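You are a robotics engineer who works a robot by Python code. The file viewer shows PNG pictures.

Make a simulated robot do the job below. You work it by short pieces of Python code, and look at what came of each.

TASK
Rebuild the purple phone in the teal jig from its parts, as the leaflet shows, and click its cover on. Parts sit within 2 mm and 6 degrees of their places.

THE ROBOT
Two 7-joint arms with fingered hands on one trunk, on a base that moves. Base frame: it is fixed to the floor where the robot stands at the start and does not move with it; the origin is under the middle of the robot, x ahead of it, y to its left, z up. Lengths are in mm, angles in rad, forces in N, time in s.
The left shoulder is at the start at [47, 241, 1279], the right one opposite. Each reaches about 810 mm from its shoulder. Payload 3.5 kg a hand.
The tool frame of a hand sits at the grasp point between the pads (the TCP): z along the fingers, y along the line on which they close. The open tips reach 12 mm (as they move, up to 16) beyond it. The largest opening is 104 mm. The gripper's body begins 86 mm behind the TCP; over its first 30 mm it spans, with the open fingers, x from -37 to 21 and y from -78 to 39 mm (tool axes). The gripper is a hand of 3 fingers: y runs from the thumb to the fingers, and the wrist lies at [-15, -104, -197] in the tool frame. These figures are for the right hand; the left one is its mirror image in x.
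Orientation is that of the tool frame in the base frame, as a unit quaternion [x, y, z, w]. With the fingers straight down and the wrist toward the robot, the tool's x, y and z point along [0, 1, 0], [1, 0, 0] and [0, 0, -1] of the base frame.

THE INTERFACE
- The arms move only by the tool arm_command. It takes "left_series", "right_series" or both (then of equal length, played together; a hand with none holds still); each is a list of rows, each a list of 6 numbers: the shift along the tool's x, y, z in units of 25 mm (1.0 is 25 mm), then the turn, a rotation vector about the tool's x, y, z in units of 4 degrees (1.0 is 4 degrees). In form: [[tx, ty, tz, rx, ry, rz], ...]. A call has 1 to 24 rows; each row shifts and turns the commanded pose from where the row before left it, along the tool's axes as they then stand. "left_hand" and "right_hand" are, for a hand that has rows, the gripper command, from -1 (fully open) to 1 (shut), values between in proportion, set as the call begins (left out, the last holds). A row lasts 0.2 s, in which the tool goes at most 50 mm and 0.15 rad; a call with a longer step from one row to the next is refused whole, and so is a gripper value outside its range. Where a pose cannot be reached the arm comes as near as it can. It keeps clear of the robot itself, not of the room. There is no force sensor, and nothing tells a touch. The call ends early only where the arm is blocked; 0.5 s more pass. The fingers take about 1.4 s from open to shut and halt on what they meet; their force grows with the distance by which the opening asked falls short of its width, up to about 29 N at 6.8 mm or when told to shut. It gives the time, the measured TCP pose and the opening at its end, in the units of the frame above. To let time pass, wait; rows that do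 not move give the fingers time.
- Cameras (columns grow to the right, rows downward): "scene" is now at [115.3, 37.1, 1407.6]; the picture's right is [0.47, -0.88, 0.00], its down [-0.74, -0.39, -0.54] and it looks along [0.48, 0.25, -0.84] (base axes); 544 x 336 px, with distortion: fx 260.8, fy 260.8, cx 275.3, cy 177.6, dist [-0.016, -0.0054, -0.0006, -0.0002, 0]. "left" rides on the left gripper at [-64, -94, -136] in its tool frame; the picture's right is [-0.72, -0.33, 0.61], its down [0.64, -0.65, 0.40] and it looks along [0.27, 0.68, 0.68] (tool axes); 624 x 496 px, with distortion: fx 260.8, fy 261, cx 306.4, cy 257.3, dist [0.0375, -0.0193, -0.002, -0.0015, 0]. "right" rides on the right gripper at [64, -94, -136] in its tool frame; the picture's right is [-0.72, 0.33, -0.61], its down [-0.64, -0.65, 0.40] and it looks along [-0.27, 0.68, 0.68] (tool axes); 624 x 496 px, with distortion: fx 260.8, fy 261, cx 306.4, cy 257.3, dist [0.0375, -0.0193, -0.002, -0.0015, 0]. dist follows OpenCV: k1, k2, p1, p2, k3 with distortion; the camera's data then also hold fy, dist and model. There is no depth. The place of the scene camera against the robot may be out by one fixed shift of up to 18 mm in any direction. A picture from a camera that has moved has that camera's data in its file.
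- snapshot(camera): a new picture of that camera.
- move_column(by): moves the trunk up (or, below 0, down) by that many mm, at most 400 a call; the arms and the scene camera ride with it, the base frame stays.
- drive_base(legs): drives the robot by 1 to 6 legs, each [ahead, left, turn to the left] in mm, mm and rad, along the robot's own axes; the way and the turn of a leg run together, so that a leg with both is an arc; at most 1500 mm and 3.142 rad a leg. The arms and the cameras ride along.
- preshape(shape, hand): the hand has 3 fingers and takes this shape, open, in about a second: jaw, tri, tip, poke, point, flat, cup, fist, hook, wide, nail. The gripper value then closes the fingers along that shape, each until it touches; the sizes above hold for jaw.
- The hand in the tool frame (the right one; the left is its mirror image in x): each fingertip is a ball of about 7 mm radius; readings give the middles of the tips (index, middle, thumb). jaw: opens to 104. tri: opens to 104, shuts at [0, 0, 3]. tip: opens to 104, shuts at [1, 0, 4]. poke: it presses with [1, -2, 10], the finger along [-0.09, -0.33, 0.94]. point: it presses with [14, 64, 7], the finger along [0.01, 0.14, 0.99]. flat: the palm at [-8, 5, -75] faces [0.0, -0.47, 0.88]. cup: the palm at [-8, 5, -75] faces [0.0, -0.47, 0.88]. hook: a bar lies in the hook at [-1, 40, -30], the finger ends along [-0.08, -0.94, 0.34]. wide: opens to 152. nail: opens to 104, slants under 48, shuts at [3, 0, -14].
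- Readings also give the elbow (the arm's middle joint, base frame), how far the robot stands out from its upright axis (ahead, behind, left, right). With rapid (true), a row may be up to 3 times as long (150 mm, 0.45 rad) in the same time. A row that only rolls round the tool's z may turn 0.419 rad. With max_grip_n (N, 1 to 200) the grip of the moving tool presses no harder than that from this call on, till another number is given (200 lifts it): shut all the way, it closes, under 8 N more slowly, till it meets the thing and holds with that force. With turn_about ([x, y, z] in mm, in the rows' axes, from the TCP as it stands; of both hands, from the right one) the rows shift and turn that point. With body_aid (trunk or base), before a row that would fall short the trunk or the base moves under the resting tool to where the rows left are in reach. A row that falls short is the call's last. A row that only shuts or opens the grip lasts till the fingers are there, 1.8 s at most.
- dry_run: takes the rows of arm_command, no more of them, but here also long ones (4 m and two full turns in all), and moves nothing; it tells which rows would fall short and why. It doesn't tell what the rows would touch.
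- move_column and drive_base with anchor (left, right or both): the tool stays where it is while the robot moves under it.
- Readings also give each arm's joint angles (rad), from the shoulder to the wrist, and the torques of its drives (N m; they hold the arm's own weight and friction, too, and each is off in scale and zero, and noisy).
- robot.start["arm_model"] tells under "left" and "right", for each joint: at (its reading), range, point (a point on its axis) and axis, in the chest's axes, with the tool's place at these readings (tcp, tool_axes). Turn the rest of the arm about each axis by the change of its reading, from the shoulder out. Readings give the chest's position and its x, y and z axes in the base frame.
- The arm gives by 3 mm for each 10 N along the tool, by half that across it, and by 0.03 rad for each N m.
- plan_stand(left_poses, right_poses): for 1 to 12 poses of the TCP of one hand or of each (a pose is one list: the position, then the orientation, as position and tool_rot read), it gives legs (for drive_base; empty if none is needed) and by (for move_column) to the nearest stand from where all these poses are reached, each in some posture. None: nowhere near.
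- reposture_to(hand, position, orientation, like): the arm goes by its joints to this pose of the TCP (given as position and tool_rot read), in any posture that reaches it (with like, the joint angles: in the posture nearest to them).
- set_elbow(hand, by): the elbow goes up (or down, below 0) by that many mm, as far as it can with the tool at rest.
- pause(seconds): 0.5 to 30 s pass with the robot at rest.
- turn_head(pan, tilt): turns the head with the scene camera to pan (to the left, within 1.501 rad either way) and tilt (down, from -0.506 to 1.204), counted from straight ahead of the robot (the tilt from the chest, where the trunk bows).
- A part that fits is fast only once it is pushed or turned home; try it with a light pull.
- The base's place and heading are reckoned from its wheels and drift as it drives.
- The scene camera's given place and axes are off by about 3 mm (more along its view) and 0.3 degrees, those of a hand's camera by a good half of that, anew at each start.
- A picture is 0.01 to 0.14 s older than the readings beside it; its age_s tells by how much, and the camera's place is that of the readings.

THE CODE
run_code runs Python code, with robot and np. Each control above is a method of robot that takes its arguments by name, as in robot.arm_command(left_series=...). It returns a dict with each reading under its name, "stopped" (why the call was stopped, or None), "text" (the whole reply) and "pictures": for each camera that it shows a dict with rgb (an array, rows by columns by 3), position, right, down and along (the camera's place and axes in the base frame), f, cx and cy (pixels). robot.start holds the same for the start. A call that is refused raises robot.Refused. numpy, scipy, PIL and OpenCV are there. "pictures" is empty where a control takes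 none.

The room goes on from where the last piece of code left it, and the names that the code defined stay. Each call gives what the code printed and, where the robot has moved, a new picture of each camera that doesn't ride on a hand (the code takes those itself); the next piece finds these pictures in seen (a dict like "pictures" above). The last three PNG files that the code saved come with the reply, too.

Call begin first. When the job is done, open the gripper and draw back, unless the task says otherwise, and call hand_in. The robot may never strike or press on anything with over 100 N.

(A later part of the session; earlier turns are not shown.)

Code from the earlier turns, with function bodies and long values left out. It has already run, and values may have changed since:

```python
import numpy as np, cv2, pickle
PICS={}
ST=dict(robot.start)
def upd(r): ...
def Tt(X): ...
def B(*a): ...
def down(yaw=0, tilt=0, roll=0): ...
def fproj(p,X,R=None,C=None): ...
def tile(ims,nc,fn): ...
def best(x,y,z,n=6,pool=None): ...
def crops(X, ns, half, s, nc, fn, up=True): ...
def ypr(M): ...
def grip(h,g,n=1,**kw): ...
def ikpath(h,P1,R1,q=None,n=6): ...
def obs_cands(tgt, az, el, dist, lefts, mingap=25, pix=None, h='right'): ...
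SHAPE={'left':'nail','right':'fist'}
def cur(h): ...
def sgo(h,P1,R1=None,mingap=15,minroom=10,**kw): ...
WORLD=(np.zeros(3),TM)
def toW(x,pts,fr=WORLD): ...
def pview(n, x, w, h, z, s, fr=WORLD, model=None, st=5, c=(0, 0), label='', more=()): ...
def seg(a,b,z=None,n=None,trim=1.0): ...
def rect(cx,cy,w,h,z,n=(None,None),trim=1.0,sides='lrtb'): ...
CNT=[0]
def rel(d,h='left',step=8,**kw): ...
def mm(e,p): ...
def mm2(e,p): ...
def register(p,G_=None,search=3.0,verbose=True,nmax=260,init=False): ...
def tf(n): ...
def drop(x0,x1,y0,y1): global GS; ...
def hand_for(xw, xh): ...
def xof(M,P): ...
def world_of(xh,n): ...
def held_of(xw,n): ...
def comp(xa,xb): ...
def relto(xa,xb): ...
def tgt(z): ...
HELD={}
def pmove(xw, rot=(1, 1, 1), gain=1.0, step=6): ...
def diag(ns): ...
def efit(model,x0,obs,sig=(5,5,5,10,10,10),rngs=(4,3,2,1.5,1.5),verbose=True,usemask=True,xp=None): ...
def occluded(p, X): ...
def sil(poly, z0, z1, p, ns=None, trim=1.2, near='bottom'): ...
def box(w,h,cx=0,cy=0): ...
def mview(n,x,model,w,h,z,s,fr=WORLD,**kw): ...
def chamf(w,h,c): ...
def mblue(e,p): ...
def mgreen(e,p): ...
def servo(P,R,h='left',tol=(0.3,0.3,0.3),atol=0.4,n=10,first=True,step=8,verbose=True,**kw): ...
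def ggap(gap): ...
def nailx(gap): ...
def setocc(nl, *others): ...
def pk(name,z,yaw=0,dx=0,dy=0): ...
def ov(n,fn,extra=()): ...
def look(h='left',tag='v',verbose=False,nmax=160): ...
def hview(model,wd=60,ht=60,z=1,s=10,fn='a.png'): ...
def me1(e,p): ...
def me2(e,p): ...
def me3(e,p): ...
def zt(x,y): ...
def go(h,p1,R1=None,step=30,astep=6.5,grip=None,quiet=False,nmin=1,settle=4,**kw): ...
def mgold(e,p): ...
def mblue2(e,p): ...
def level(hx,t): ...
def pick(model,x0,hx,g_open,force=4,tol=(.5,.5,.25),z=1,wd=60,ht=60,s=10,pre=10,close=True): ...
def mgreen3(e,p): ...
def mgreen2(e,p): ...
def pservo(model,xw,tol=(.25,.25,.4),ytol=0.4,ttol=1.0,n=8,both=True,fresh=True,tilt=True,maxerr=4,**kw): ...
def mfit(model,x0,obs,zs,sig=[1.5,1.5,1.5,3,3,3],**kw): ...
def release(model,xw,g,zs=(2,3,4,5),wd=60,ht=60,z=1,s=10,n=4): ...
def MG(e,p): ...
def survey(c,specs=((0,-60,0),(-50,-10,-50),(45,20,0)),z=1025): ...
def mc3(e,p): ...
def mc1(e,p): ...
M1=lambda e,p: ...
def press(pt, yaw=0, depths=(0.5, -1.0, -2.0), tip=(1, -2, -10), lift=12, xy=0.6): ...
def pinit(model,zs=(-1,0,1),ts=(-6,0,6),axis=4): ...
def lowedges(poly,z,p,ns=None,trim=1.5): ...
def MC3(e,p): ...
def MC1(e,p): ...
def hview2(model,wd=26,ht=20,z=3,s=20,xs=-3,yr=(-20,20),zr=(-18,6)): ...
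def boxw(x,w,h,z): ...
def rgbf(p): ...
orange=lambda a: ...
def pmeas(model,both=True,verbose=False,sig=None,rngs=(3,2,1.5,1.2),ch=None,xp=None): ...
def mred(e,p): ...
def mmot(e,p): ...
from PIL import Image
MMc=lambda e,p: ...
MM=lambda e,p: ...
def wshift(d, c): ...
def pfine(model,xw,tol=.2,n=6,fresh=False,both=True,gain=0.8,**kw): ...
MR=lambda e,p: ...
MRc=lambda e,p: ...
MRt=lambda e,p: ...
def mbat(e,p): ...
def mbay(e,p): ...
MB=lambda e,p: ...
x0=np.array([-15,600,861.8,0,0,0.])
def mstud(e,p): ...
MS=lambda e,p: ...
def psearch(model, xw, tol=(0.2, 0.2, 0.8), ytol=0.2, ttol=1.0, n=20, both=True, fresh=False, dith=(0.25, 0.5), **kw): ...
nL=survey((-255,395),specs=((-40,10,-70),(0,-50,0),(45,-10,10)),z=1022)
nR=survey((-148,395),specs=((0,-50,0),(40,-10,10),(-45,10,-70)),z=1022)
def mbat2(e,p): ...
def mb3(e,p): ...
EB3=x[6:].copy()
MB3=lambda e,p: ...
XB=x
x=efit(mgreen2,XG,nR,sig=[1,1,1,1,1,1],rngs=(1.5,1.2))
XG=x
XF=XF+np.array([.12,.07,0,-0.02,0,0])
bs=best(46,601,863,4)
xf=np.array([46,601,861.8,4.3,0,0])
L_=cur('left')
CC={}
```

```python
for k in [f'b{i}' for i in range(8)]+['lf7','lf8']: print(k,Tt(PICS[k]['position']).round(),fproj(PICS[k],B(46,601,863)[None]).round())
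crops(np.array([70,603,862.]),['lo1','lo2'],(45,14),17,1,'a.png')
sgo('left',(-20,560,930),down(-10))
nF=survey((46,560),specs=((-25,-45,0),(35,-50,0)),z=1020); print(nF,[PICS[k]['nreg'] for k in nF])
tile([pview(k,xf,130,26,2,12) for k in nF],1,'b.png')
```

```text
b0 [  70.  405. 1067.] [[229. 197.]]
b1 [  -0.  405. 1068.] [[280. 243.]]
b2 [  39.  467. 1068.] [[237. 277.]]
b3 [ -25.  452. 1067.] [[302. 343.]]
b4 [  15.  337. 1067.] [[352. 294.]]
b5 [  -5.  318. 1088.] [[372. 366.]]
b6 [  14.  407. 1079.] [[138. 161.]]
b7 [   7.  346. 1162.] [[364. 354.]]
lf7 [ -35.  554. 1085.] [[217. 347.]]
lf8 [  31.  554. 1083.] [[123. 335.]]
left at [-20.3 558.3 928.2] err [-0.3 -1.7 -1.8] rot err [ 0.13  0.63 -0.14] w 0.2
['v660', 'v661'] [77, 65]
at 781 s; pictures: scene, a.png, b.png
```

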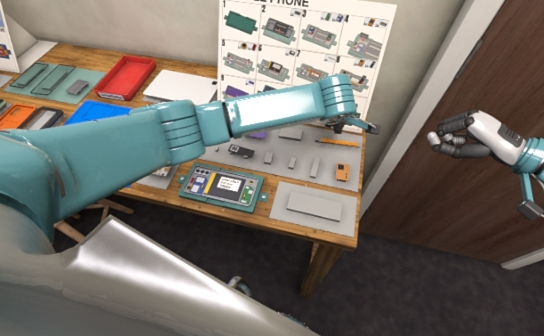

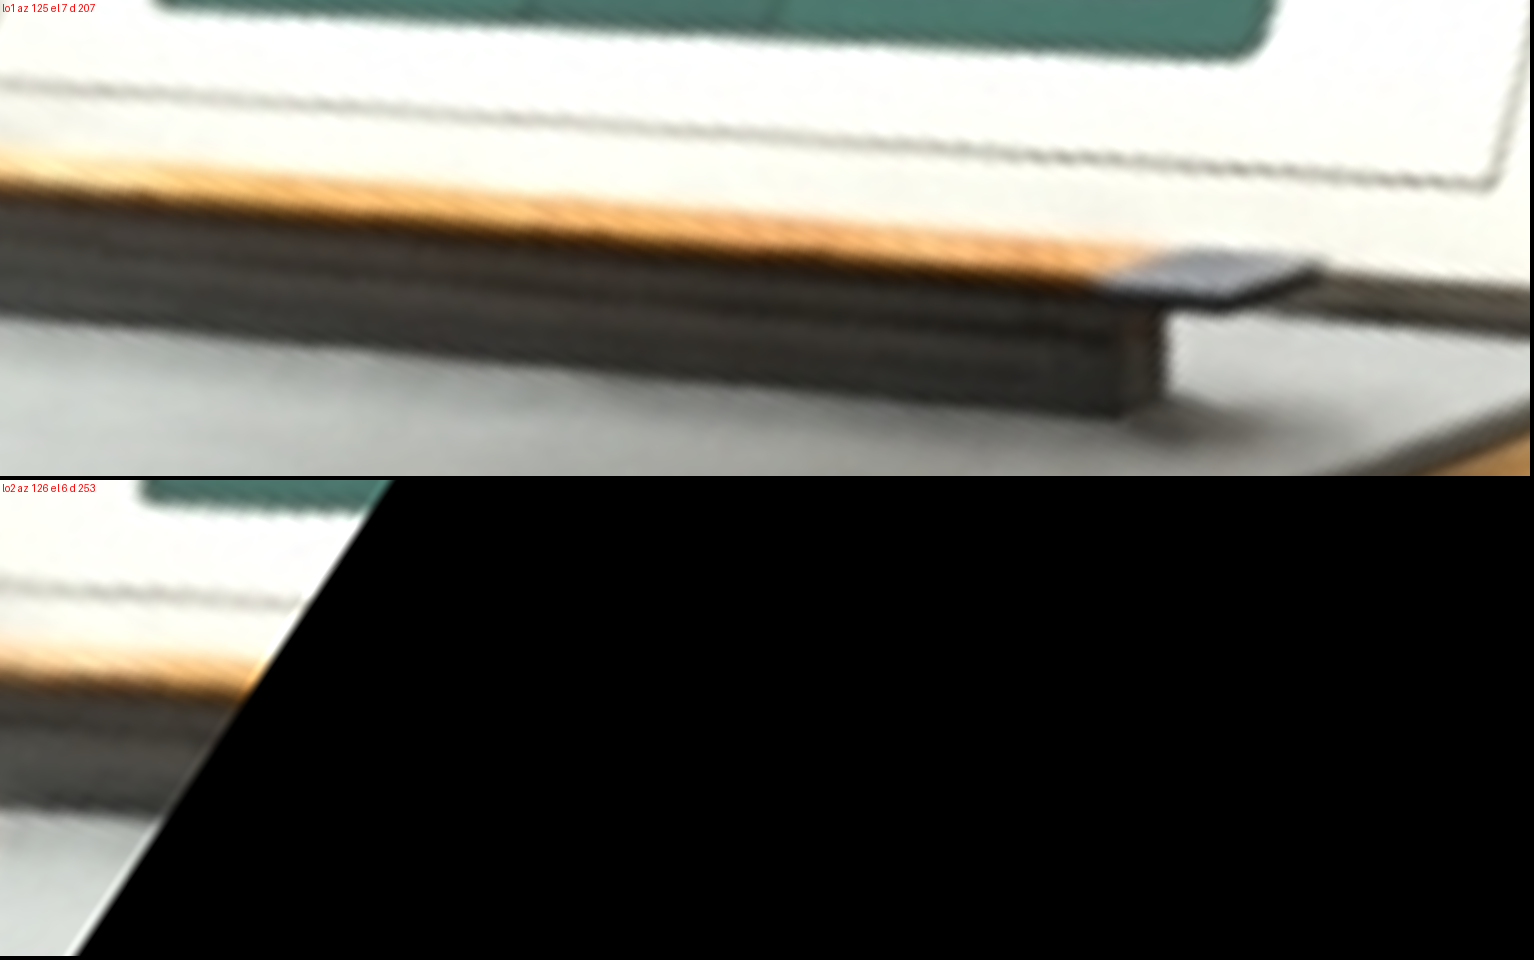

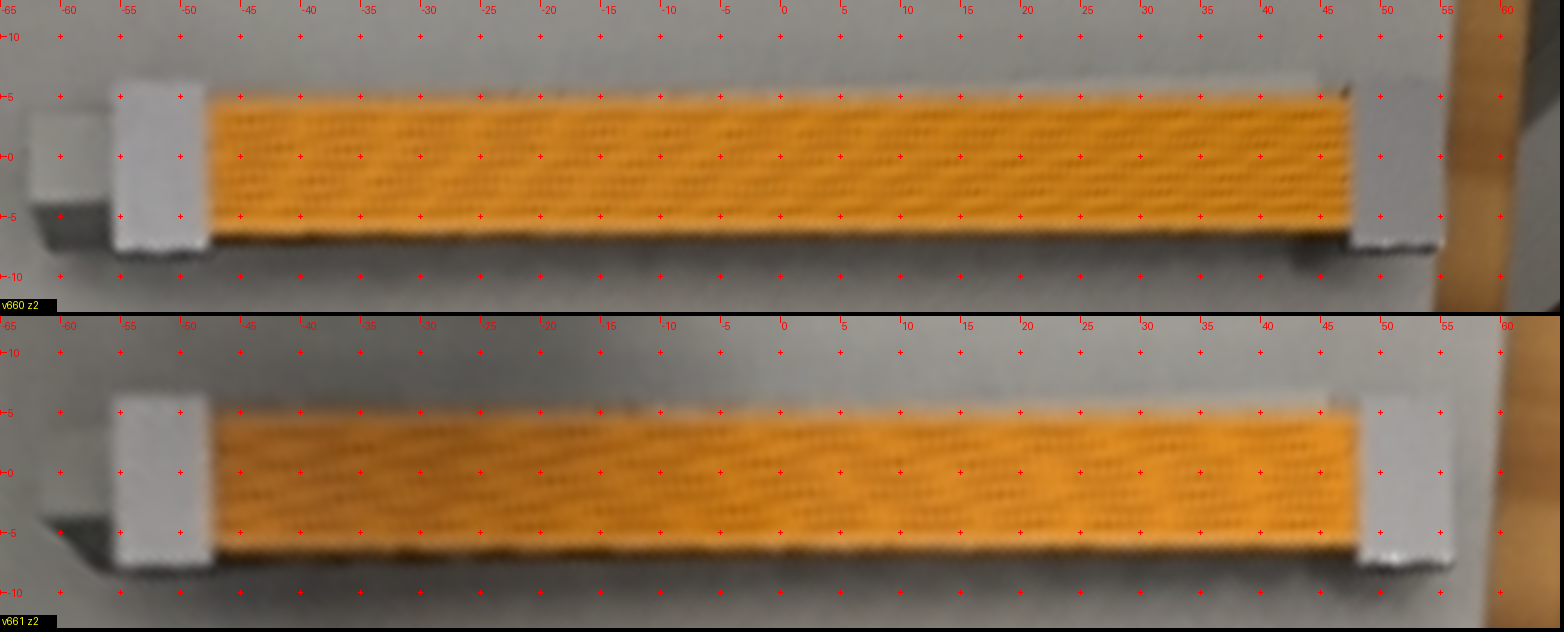

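```python
def mflex(e,p):
    W,Li,Lo,Wc=e
    return np.concatenate([seg((-Li,-W/2),(Li,-W/2),0,30,2),seg((-Li,W/2),(Li,W/2),0,30,2),
      seg((-Li,-W/2),(-Li,W/2),0,8),seg((Li,-W/2),(Li,W/2),0,8),
      seg((-Lo,-Wc/2),(-Lo,Wc/2),0,8),seg((Lo,-Wc/2),(Lo,Wc/2),0,8),
      seg((-Lo,Wc/2),(-Li,Wc/2),0,5),seg((Lo,Wc/2),(Li,Wc/2),0,5),seg((-Lo,-Wc/2),(-Li,-Wc/2),0,5),seg((Lo,-Wc/2),(Li,-Wc/2),0,5)])
poolF=nF+['a3','a4','a5','b2','b0','b1','lf7','lf8']
XFl=efit(mflex,[46.1,601,863,4.4,0,0.6,11.4,47.9,55.6,14],poolF,sig=[2,2,2,2,3,2,1,1,1,1],rngs=(2,1.5,1.2,1.2))
XFl=efit(mflex,XFl,poolF+['lo1'],sig=[2,2,2,2,3,2,1,1,1,1],rngs=(1.2,1.2))
def mris(e,p):
    L,W=e; return np.concatenate([seg((-L/2,-W/2),(-L/2,W/2),0,6),seg((-L/2,-W/2),(-L/2+7,-W/2),0,6),seg((-L/2,W/2),(-L/2+7,W/2),0,6),seg((20,W/2),(L/2,W/2),0,20)])
XRi=efit(mris,[37,603.2,861.6,6,0,0,108,7.6],poolF,sig=[.5,2,2,2,.01,.01,2,1],rngs=(2,1.5,1.2,1.2))
print(relto(XFl[:6],XRi[:6]))
ims=[pview(k,XFl[:6],130,26,0,12,model=mflex(XFl[6:],None),more=[(toW(XRi,mris(XRi[6:],None)[:,:3],WORLD),(0,255,0))]) for k in nF+['lf8','b2']]
tile(ims,1,'a.png')
```

```text
fit [ 46.47 601.07 862.37   4.96   0.83   0.95  11.09  48.05  56.17  13.9 ] in 807/982 med 0.17 sd [0.08 0.1  0.16 0.12 1.38 0.2 ]
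fit [ 46.4  600.88 862.7    4.88   1.75   0.8   10.98  47.96  56.04  13.77] in 895/1096 med 0.16 sd [0.05 0.05 0.06 0.08 0.66 0.09]
fit [ 36.95 603.   860.32   5.13  -0.     0.   108.39   7.53] in 260/328 med 0.22 sd [0.45 0.2  0.3  0.12 0.01 0.01]
[-9.2   2.84 -2.6   0.25 -1.76 -0.79]
at 781 s; pictures: a.png
```

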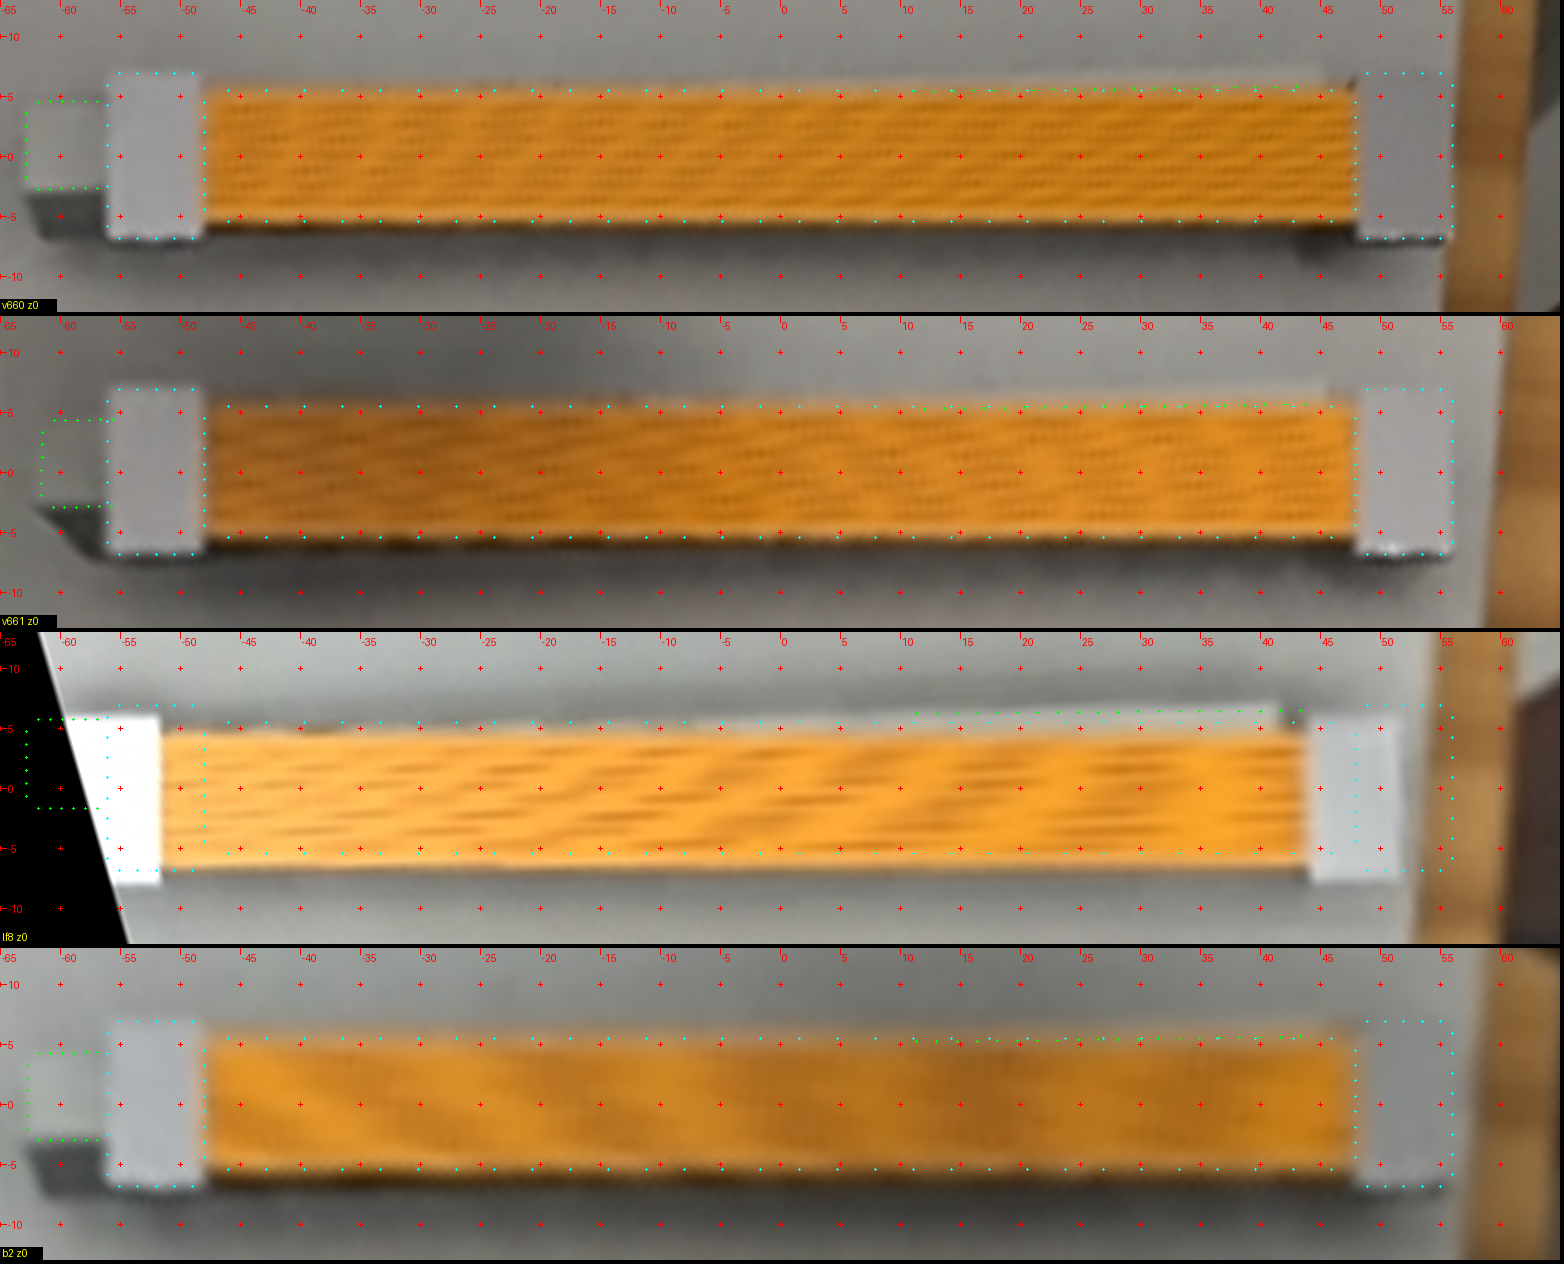

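```python
poolF=nF+['a3','a4','a5','b2','b0','b1','lo1']
XFl=efit(mflex,XFl,poolF,sig=[2,2,2,2,3,2,1,1,1,1],rngs=(1.5,1.2,1.2)); EFX=XFl[6:].copy(); MX=lambda e,p:mflex(EFX,p)
drop(-12,106,588,614)
xf=XFl[:6].copy(); xf[4]=0.5
hx=np.array([6.9,0.4,7.8,0,-4,0]); P,Rr=hand_for(xf,hx); print(P,ypr(Rr.as_matrix()),ikpath('left',B(P),Rr))
sgo('left',P+[0,-15,65],down(5))
upd(robot.preshape(shape='nail',hand='left')); SHAPE['left']='nail'
grip('left',ggap(21),6); print(ST['left_grip_width'],ST['left_fingertips'])
sgo('left',P+[0,0,30],Rr,minroom=0)
pick(MX,xf,hx,ggap(21),wd=130,ht=40,z=0,s=12,close=False)
```

```text
fit [ 46.38 600.84 862.75   4.84   1.53   0.76  11.01  47.93  56.02  13.8 ] in 833/919 med 0.13 sd [0.05 0.05 0.06 0.08 0.57 0.08]
[ 39.38 600.46 855.03] [ 4.82 -4.5   0.76] (array([ 0.92,  0.2 , -1.13,  1.19,  0.12, -1.28,  1.3 ]), array([ 278.49,  273.54, 1080.11]))
left at [ 37.3 584.4 917.6] err [-2.1 -1.1 -2.4] rot err [-0.27  0.67 -0.31] w 0.2
16.5 [[-3.4, 15.4, -13.5], [8.9, -4.4, -46.7], [-1.8, -15.9, -14.5]]
left at [ 39.4 598.7 883. ] err [ 0.  -1.8 -2. ] rot err [ 0.03  0.72 -0.17] w 16.5
v663 it 1 err [ 0.1   0.33 -0.58] [-0.35 -0.09 -0.  ] n 67
v672 it 8 err [ 0.62  0.38 -0.29] [ 0.14  0.02 -0.03] n 61
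fit [ 46.32 600.47 862.75   5.18   0.5    0.76] in 58/66 med 0.17 sd [0.15 0.2  0.01 0.33 0.01 0.01]
before closing [ 6.16 -0.24  8.14  0.36 -4.15  0.02] 16.5 [[-3.4, 15.4, -13.5], [8.9, -4.4, -46.7], [-1.8, -15.9, -14.5]]
at 801 s; pictures: scene, a.png
```

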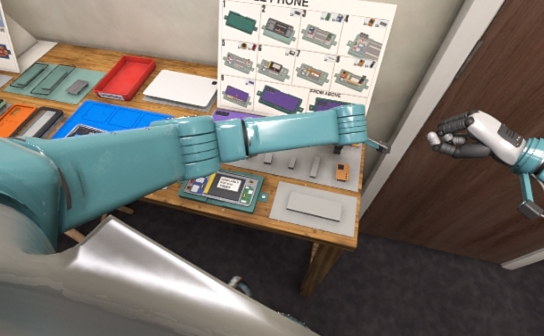

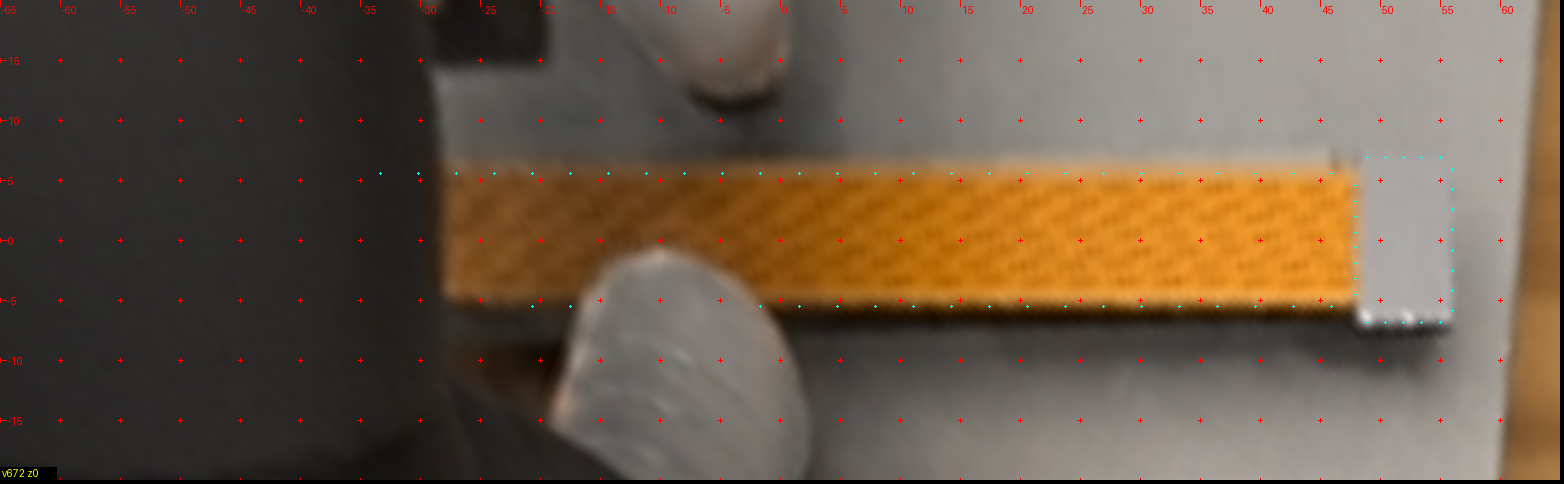

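```python
xf=world_of(HELD['x'],HELD['n'][0]); xf[:3]=[46.36,600.7,862.75]; xf[3]=5.0
hx=np.array([6.5,0.0,7.5,0,-4,0]); P,Rr=hand_for(xf,hx)
nm=servo(P,Rr,tol=(1.0,.6,.25),step=4,n=8); HELD['x']=held_of(xf,nm); print(HELD['x'])
grip('left',1.0,1,max_grip_n=4); grip('left',None,3); print(ST['left_grip_width'],ST['left_fingertips'])
n1=look(); setocc(n1)
rel((0,0,10),step=3)
n2=look(); setocc(n2); print(ST['left_grip_width'],ST['left_fingertips'])
tile([mview(n,HELD['x'],MX,130,40,0,12,tf(n)) for n in(n1,n2)],1,'a.png')
```

```text
v677 it 4 err [0.6  0.28 0.22] [ 0.16  0.01 -0.2 ] n 61
[ 5.89 -0.21  7.29  0.19 -4.17  0.02]
0.0 [[-5.1, 3.3, -13.2], [8.2, -4.2, -53.2], [-3.6, -8.0, -14.8]]
0.0 [[-5.1, 3.3, -13.2], [9.7, -2.5, -55.6], [-3.1, -7.9, -15.4]]
at 811 s; pictures: scene, a.png
```

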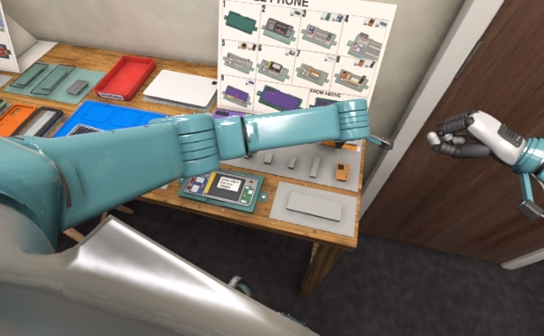

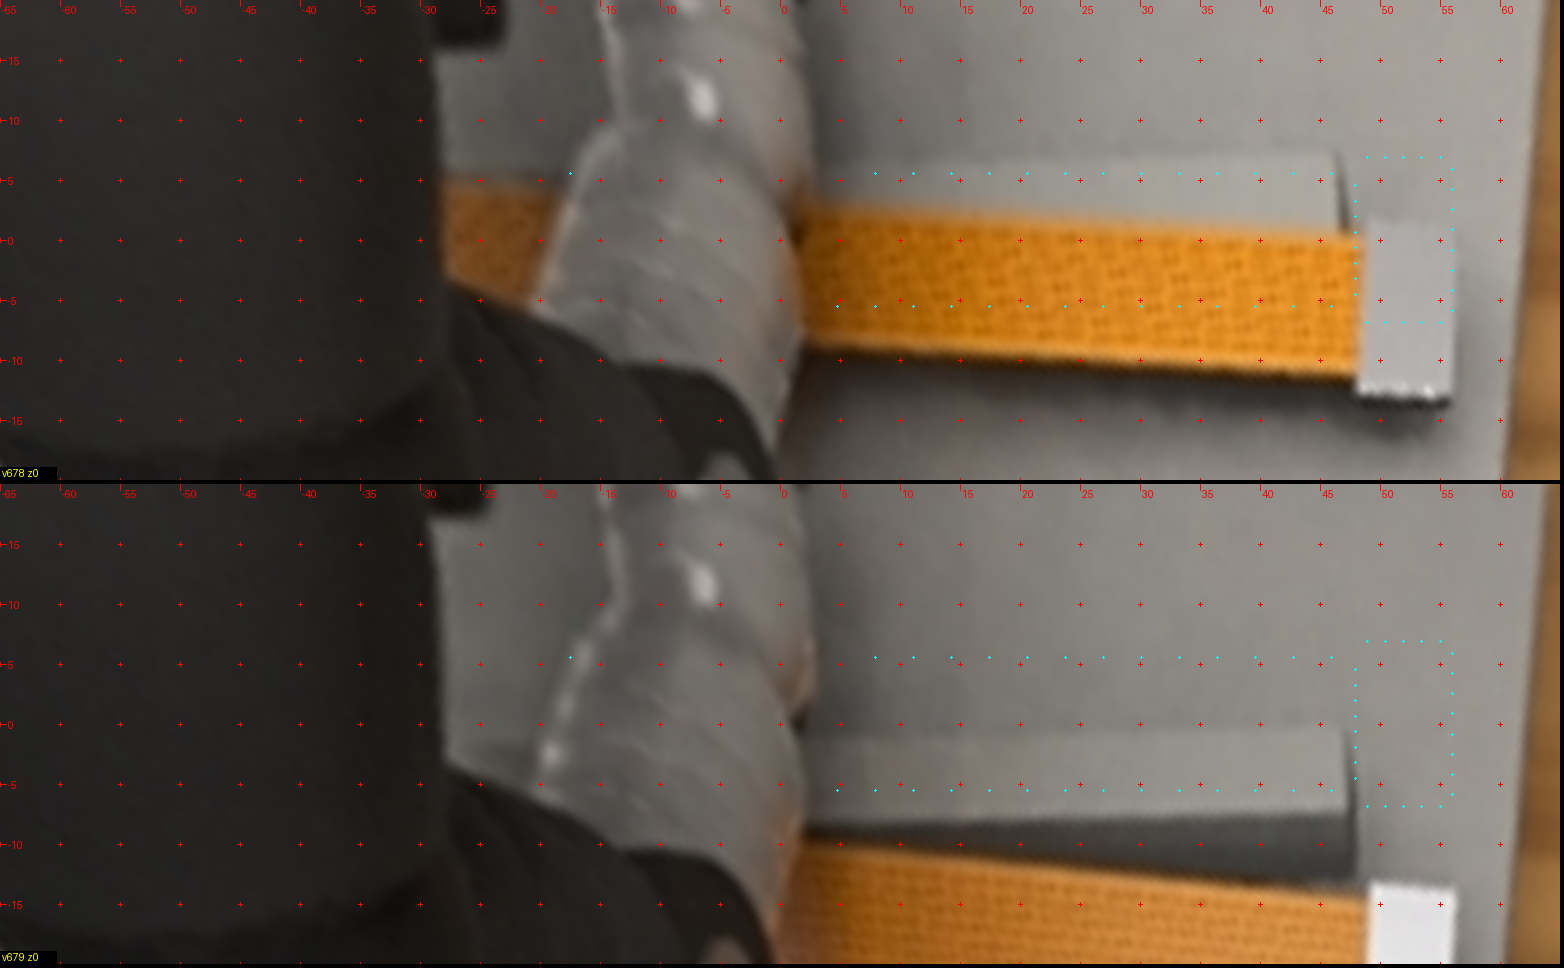

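```python
rel((0,0,40),step=10)
sgo('left',(20,570,930),down(0))
upd(robot.preshape(shape='fist',hand='left')); SHAPE['left']='fist'
nF=survey((46,560),specs=((-25,-45,0),(35,-50,0),(-10,-110,0),(-45,-5,-50)),z=1020); print(nF,[PICS[k]['nreg'] for k in nF])
x0=np.array([46,595,856,0,0,0.])
tile([pview(k,x0,130,30,0,11) for k in nF],1,'a.png')
```

```text
left at [ 19.1 569.1 929.2] err [-0.9 -0.9 -0.8] rot err [-0.15  0.75 -0.05] w 0.0
Traceback (most recent call last):
  File "code160", line 4, in <module>
    nF=survey((46,560),specs=((-25,-45,0),(35,-50,0),(-10,-110,0),(-45,-5,-50)),z=1020); print(nF,[PICS[k]['nreg'] for k in nF])
  File "code80", line 9, in survey
    sgo('left',P,Rr,quiet=True,settle=0); n=look(); ns.append(n)
    ~~~^^^^^^^^^^^^^^^^^^^^^^^^^^^^^^^^^
RuntimeError: path too close (126, -4)
at 818 s; pictures: scene
```

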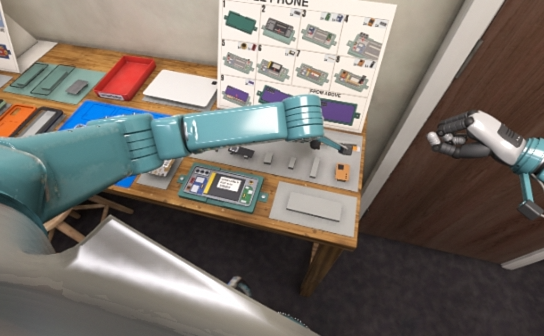

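```python
nF=[f'v{CNT[0]-i}' for i in (2,1,0)]; print(nF,[PICS[k]['nreg'] for k in nF])
x0=np.array([46,595,856,0,0,0.])
tile([pview(k,x0,130,34,0,11) for k in nF],1,'a.png')
```

```text
['v680', 'v681', 'v682'] [72, 66, 75]
at 818 s; pictures: a.png
```

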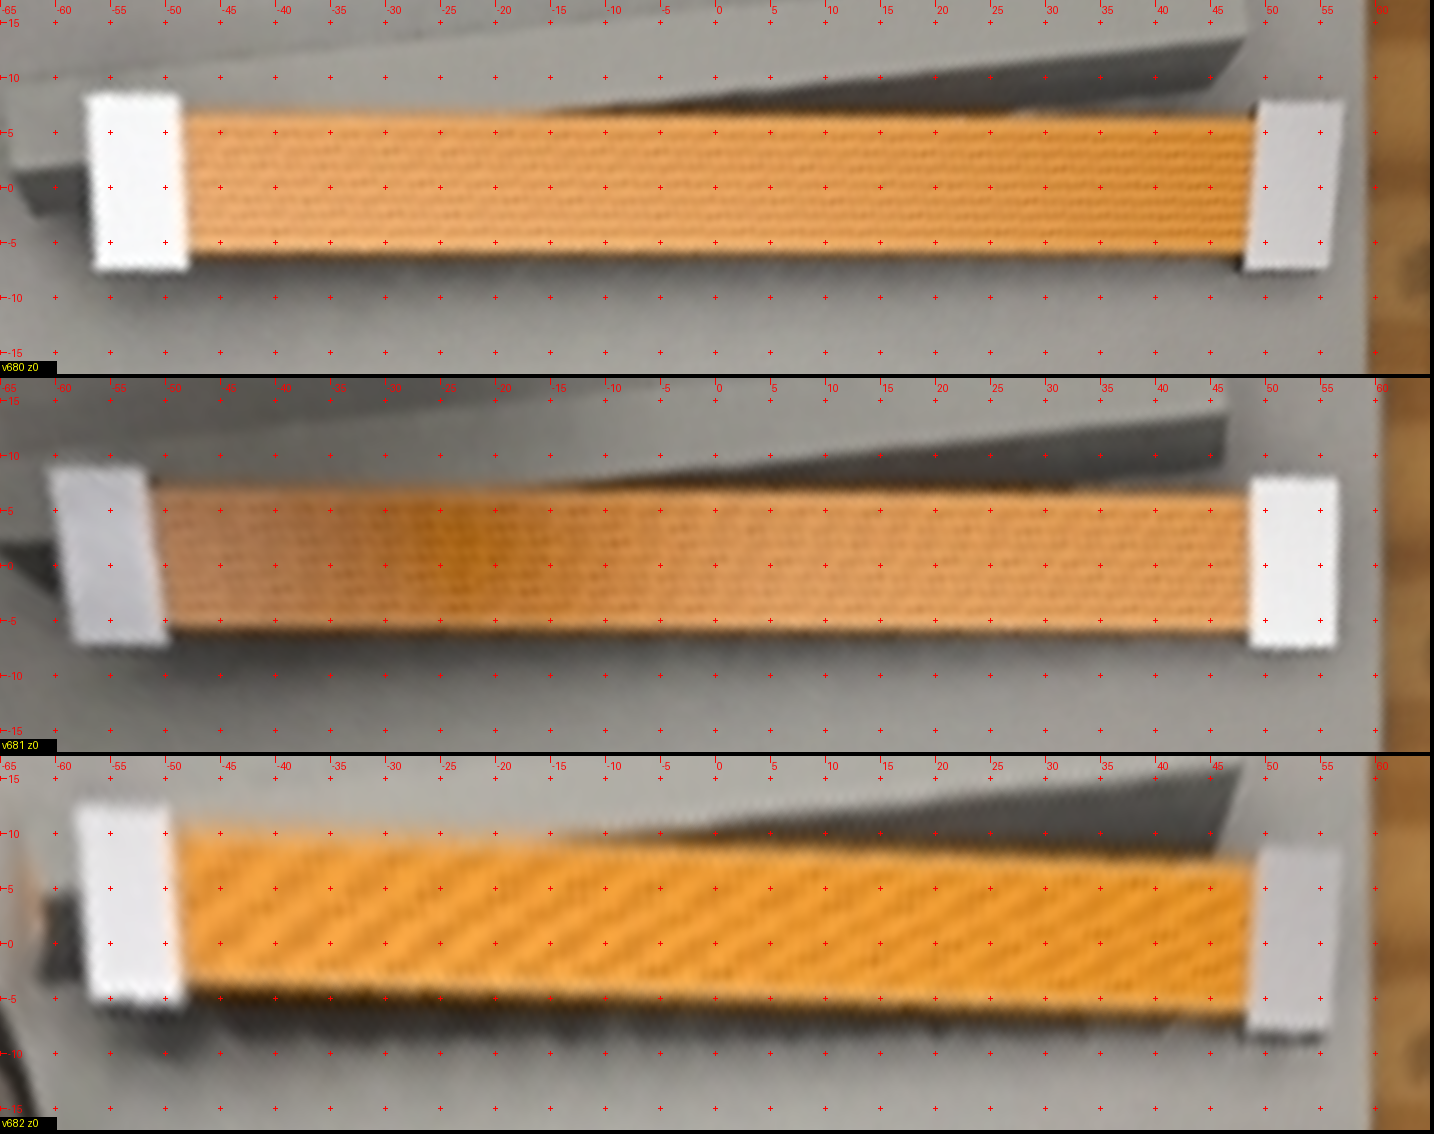

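```python
xf=mfit(MX,np.array([45.5,594.5,858.8,0.5,20,3.3]),nF,(-1,0,1),sig=[2,2,2,3,10,3]); xf=efit(MX,xf,nF,sig=[2,2,2,3,10,3],rngs=(1.5,1.2)); 
for u in(-56,-52,-40,-25,-10,0,20,52): print(u,Tt(toW(xf,np.array([[u,-5.5,0],[u,5.5,0]]),WORLD)).round(1).tolist())
def mris(e,p):
    L,W=e; return np.concatenate([seg((-L/2,-W/2),(-L/2,W/2),0,6),seg((-L/2,-W/2),(-L/2+5,-W/2),0,4),seg((-L/2,W/2),(L/2,W/2),0,40),seg((5,-W/2),(L/2,-W/2),0,25),seg((L/2,-W/2),(L/2,W/2),0,6)])
XRi=efit(mris,[37,603.2,861.6,6.3,0,0,108,7.6],nF,sig=[2,2,2,2,.01,.01,2,1],rngs=(2.5,2,1.5,1.2,1.2))
ims=[pview(k,xf,130,26,0,12,model=MX(0,0),more=[(toW(XRi,mris(XRi[6:],None)[:,:3],WORLD),(0,255,0))]) for k in nF[:2]]
tile(ims,1,'a.png')
tile([pview(nF[2],np.array([0,560,861.7,0,0,0]),260,180,0,6,st=10)],1,'b.png')
```

```text
in 329/331
fit [ 46.65 593.43 859.55   1.2   15.06   3.65] in 328/331 med 0.08 sd [0.1  0.09 0.15 0.15 1.12 0.28]
-56 [[-9.1, 586.5, 861.6], [-9.3, 597.1, 864.5]]
-52 [[-5.2, 586.6, 861.4], [-5.3, 597.2, 864.2]]
-40 [[6.8, 587.0, 860.6], [6.7, 597.6, 863.5]]
-25 [[21.8, 587.4, 859.7], [21.6, 598.0, 862.5]]
-10 [[36.7, 587.8, 858.7], [36.6, 598.5, 861.6]]
0 [[46.7, 588.1, 858.1], [46.6, 598.7, 861.0]]
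20 [[66.7, 588.7, 856.9], [66.5, 599.3, 859.7]]
52 [[98.6, 589.6, 854.8], [98.5, 600.3, 857.7]]
fit [ 37.39 603.2  861.56   6.17  -0.     0.   109.08   7.57] in 222/226 med 0.08 sd [0.17 0.25 0.39 0.12 0.01 0.01]
at 818 s; pictures: a.png, b.png
```

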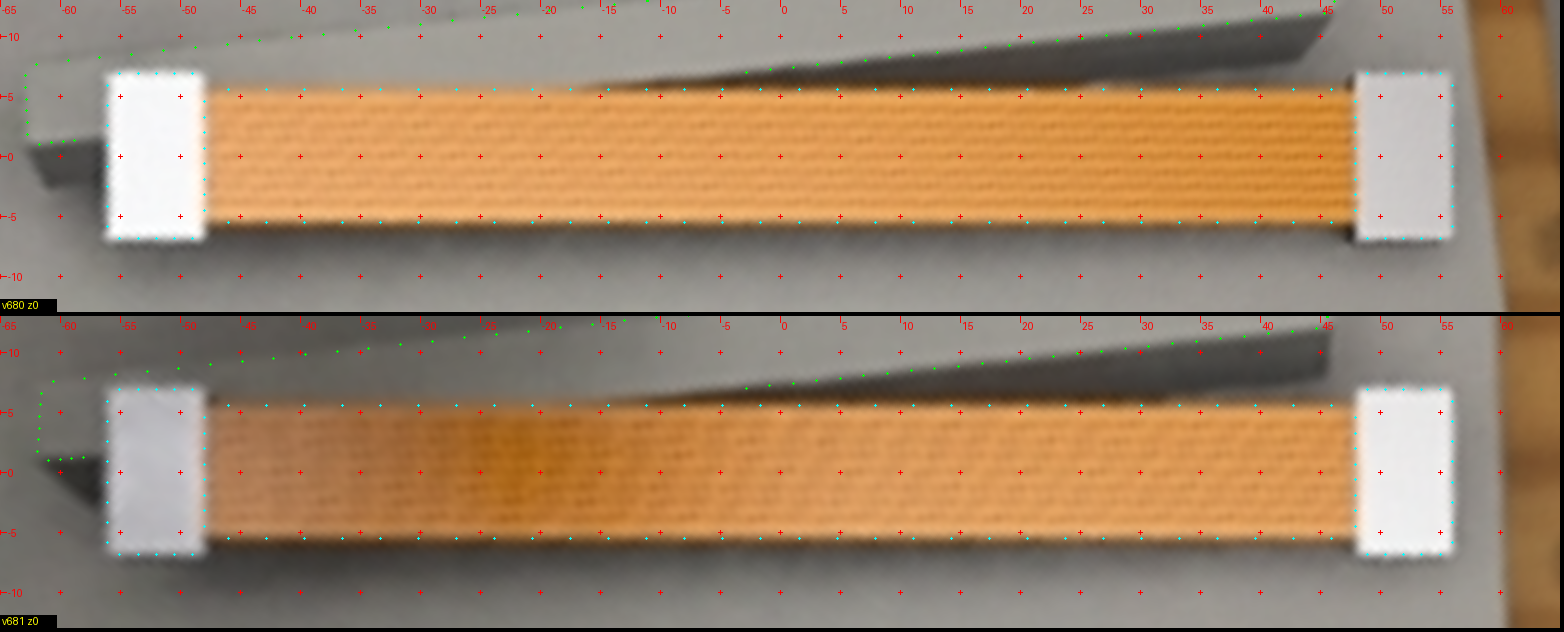

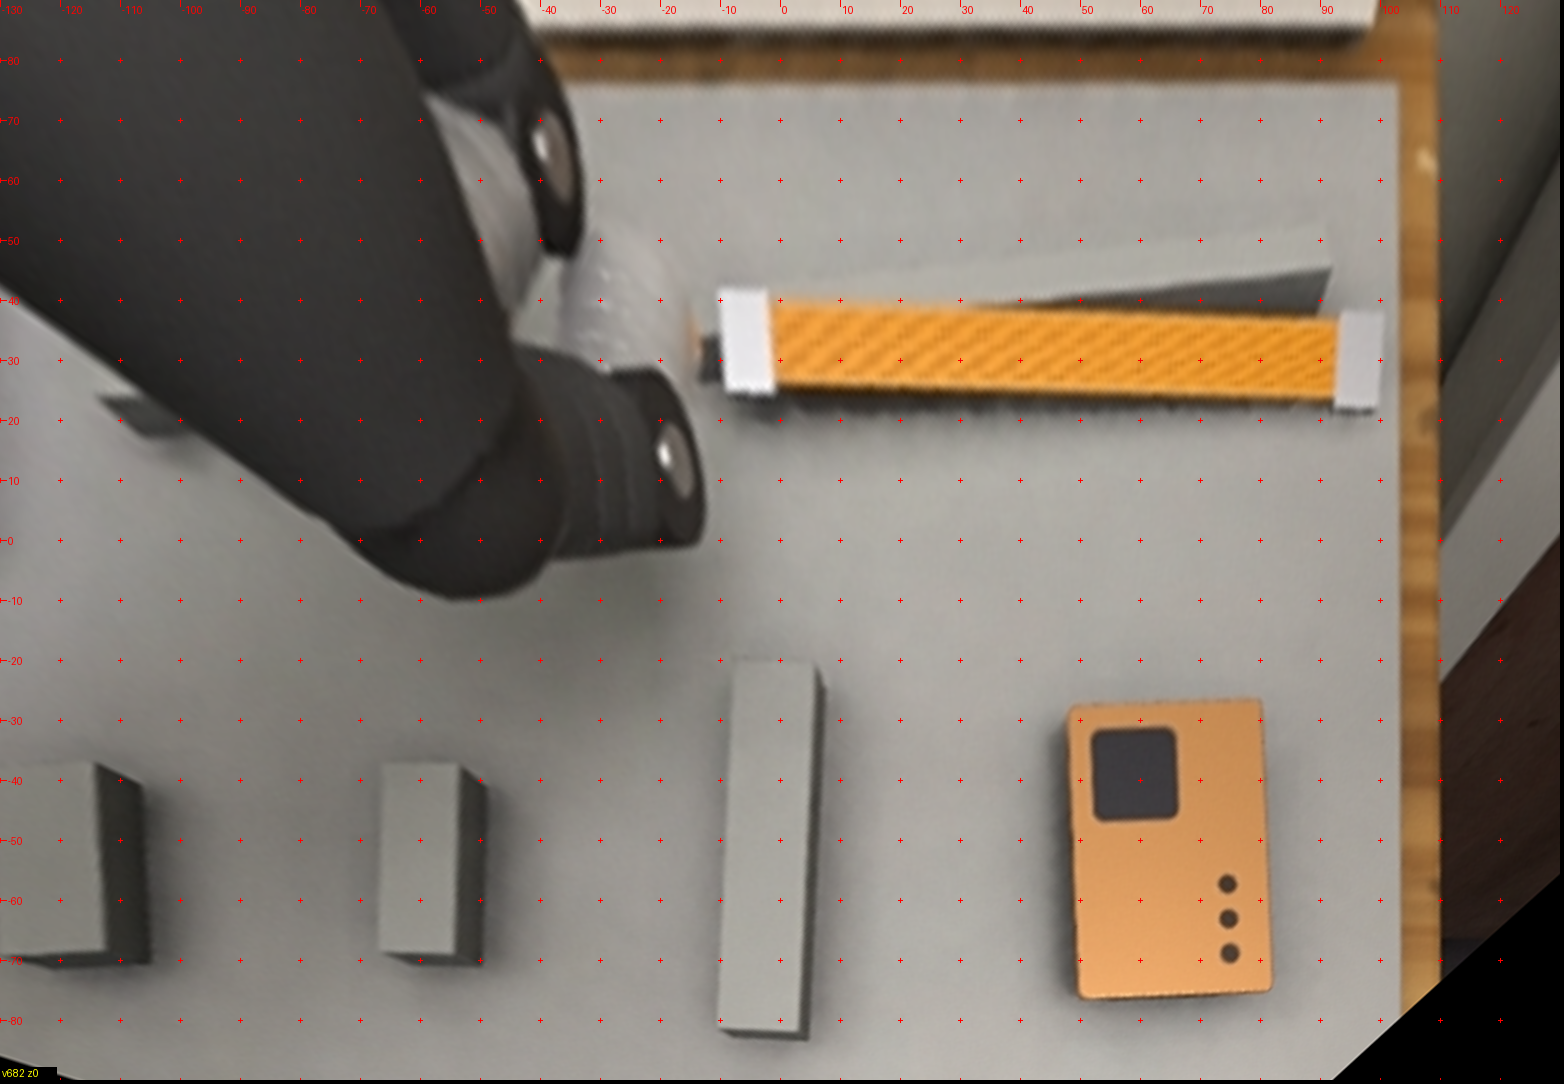

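```python
hx=np.array([54.7,-0.7,8.2,0,-3,0]); P,Rr=hand_for(xf,hx); up=-Tt(Rr.as_matrix()[:,2]); print(P,ypr(Rr.as_matrix()),up)
sgo('left',(-10,560,930),down(0))
upd(robot.preshape(shape='nail',hand='left')); SHAPE['left']='nail'
grip('left',ggap(23),6); print(ST['left_grip_width'],ST['left_fingertips'])
sgo('left',P+up*40,Rr,minroom=0)
n=servo(P+up*20,Rr,tol=(.8,.8,.9),n=2)
n=servo(P+up*7,Rr,tol=(.6,.6,.6),n=3,step=5)
n=servo(P,Rr,tol=(.6,.45,.3),n=8,step=3)
setocc(n); x=efit(MX,xf,[n],usemask=False,sig=[1,1,.01,3,.01,.01],rngs=(2,1.5,1.2)); HELD['x']=held_of(x,n); print(HELD['x'],comp(HELD['x'],[-52,0,0,0,0,0]),ST['left_grip_width'],ST['left_fingertips'])
tile([mview(n,x,MX,140,44,0,11)],1,'a.png')
```

```text
[ -8.49 595.03 855.43] [  1.1  -18.06   3.67] [ 0.07 -0.31  0.95]
left at [-10.2 557.3 928.5] err [-0.2 -2.7 -1.5] rot err [-0.06  0.82  0.11] w 0.0
18.3 [[-3.7, 16.4, -13.0], [8.8, -3.7, -47.1], [-3.4, -17.0, -14.8]]
left at [ -6.5 581.6 893.5] err [-0.8 -1.1  0.1] rot err [-0.02  0.83 -0.17] w 18.3
v684 it 1 err [-0.35 -0.55 -0.11] [-0.29 -0.28  0.35] n 73
v686 it 1 err [0.06 0.1  0.25] [ 0.19 -0.15 -0.15] n 66
v688 it 1 err [-0.34  0.02 -0.26] [ 0.07  0.34 -0.13] n 64
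fit [ 46.7  593.34 859.55   1.21  15.06   3.65] in 96/103 med 0.13 sd [0.11 0.11 0.01 0.19 0.01 0.01]
[55.03 -0.5   8.77  0.22 -3.09 -0.28] [ 3.03 -0.71  8.53  0.22 -3.09 -0.28] 18.3 [[-3.7, 16.4, -13.0], [8.8, -3.7, -47.1], [-3.4, -17.0, -14.8]]
at 833 s; pictures: scene, a.png
```

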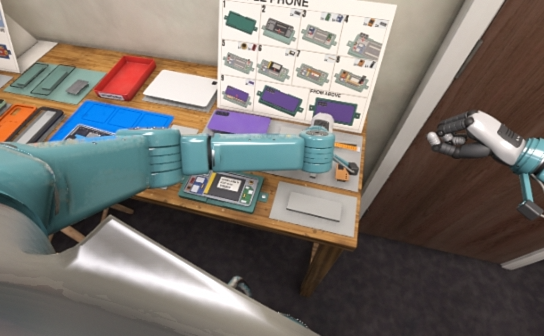

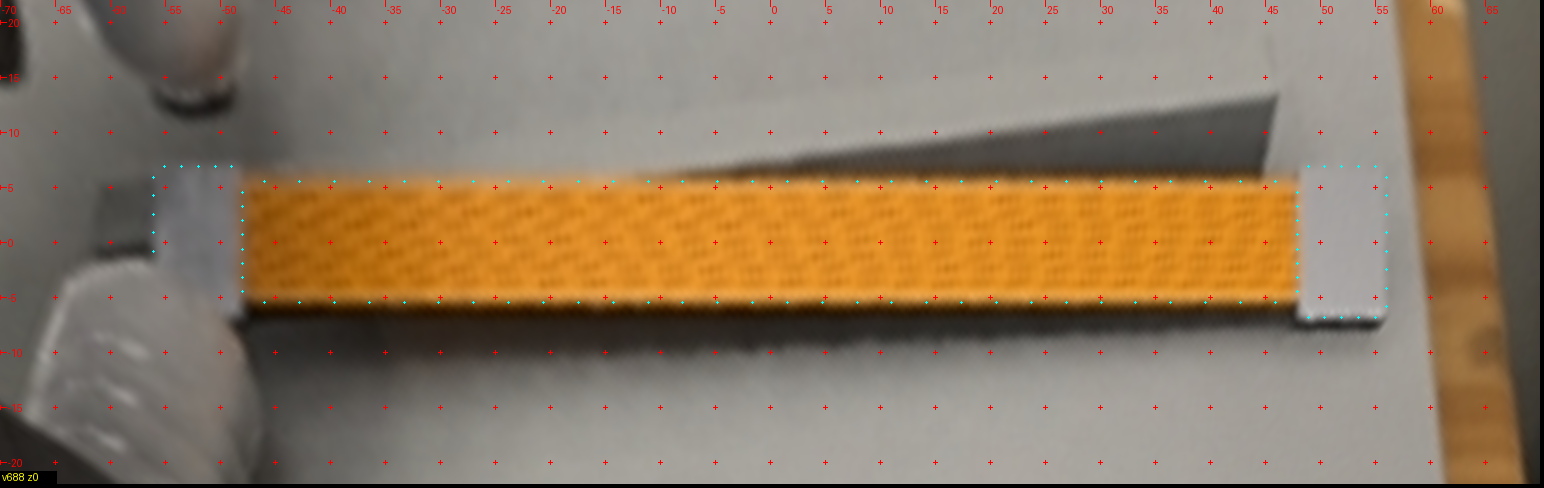

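```python
grip('left',1.0,1,max_grip_n=5); grip('left',None,3); print(ST['left_grip_width'],ST['left_fingertips'])
n1=look(); setocc(n1); ims=[mview(n1,HELD['x'],MX,140,44,0,11,tf(n1))]
if ST['left_grip_width']>4:
    rel(up*10,step=3)
    n2=look(); setocc(n2); print(ST['left_grip_width'],ST['left_fingertips']); ims.append(mview(n2,HELD['x'],MX,140,44,0,11,tf(n2)))
tile(ims,1,'a.png')
```

```text
8.1 [[-2.9, 10.7, -13.3], [9.3, -3.5, -57.0], [-3.2, -12.9, -14.5]]
8.1 [[-2.9, 10.7, -13.3], [9.3, -3.5, -57.0], [-3.2, -12.9, -14.5]]
at 837 s; pictures: scene, a.png
```

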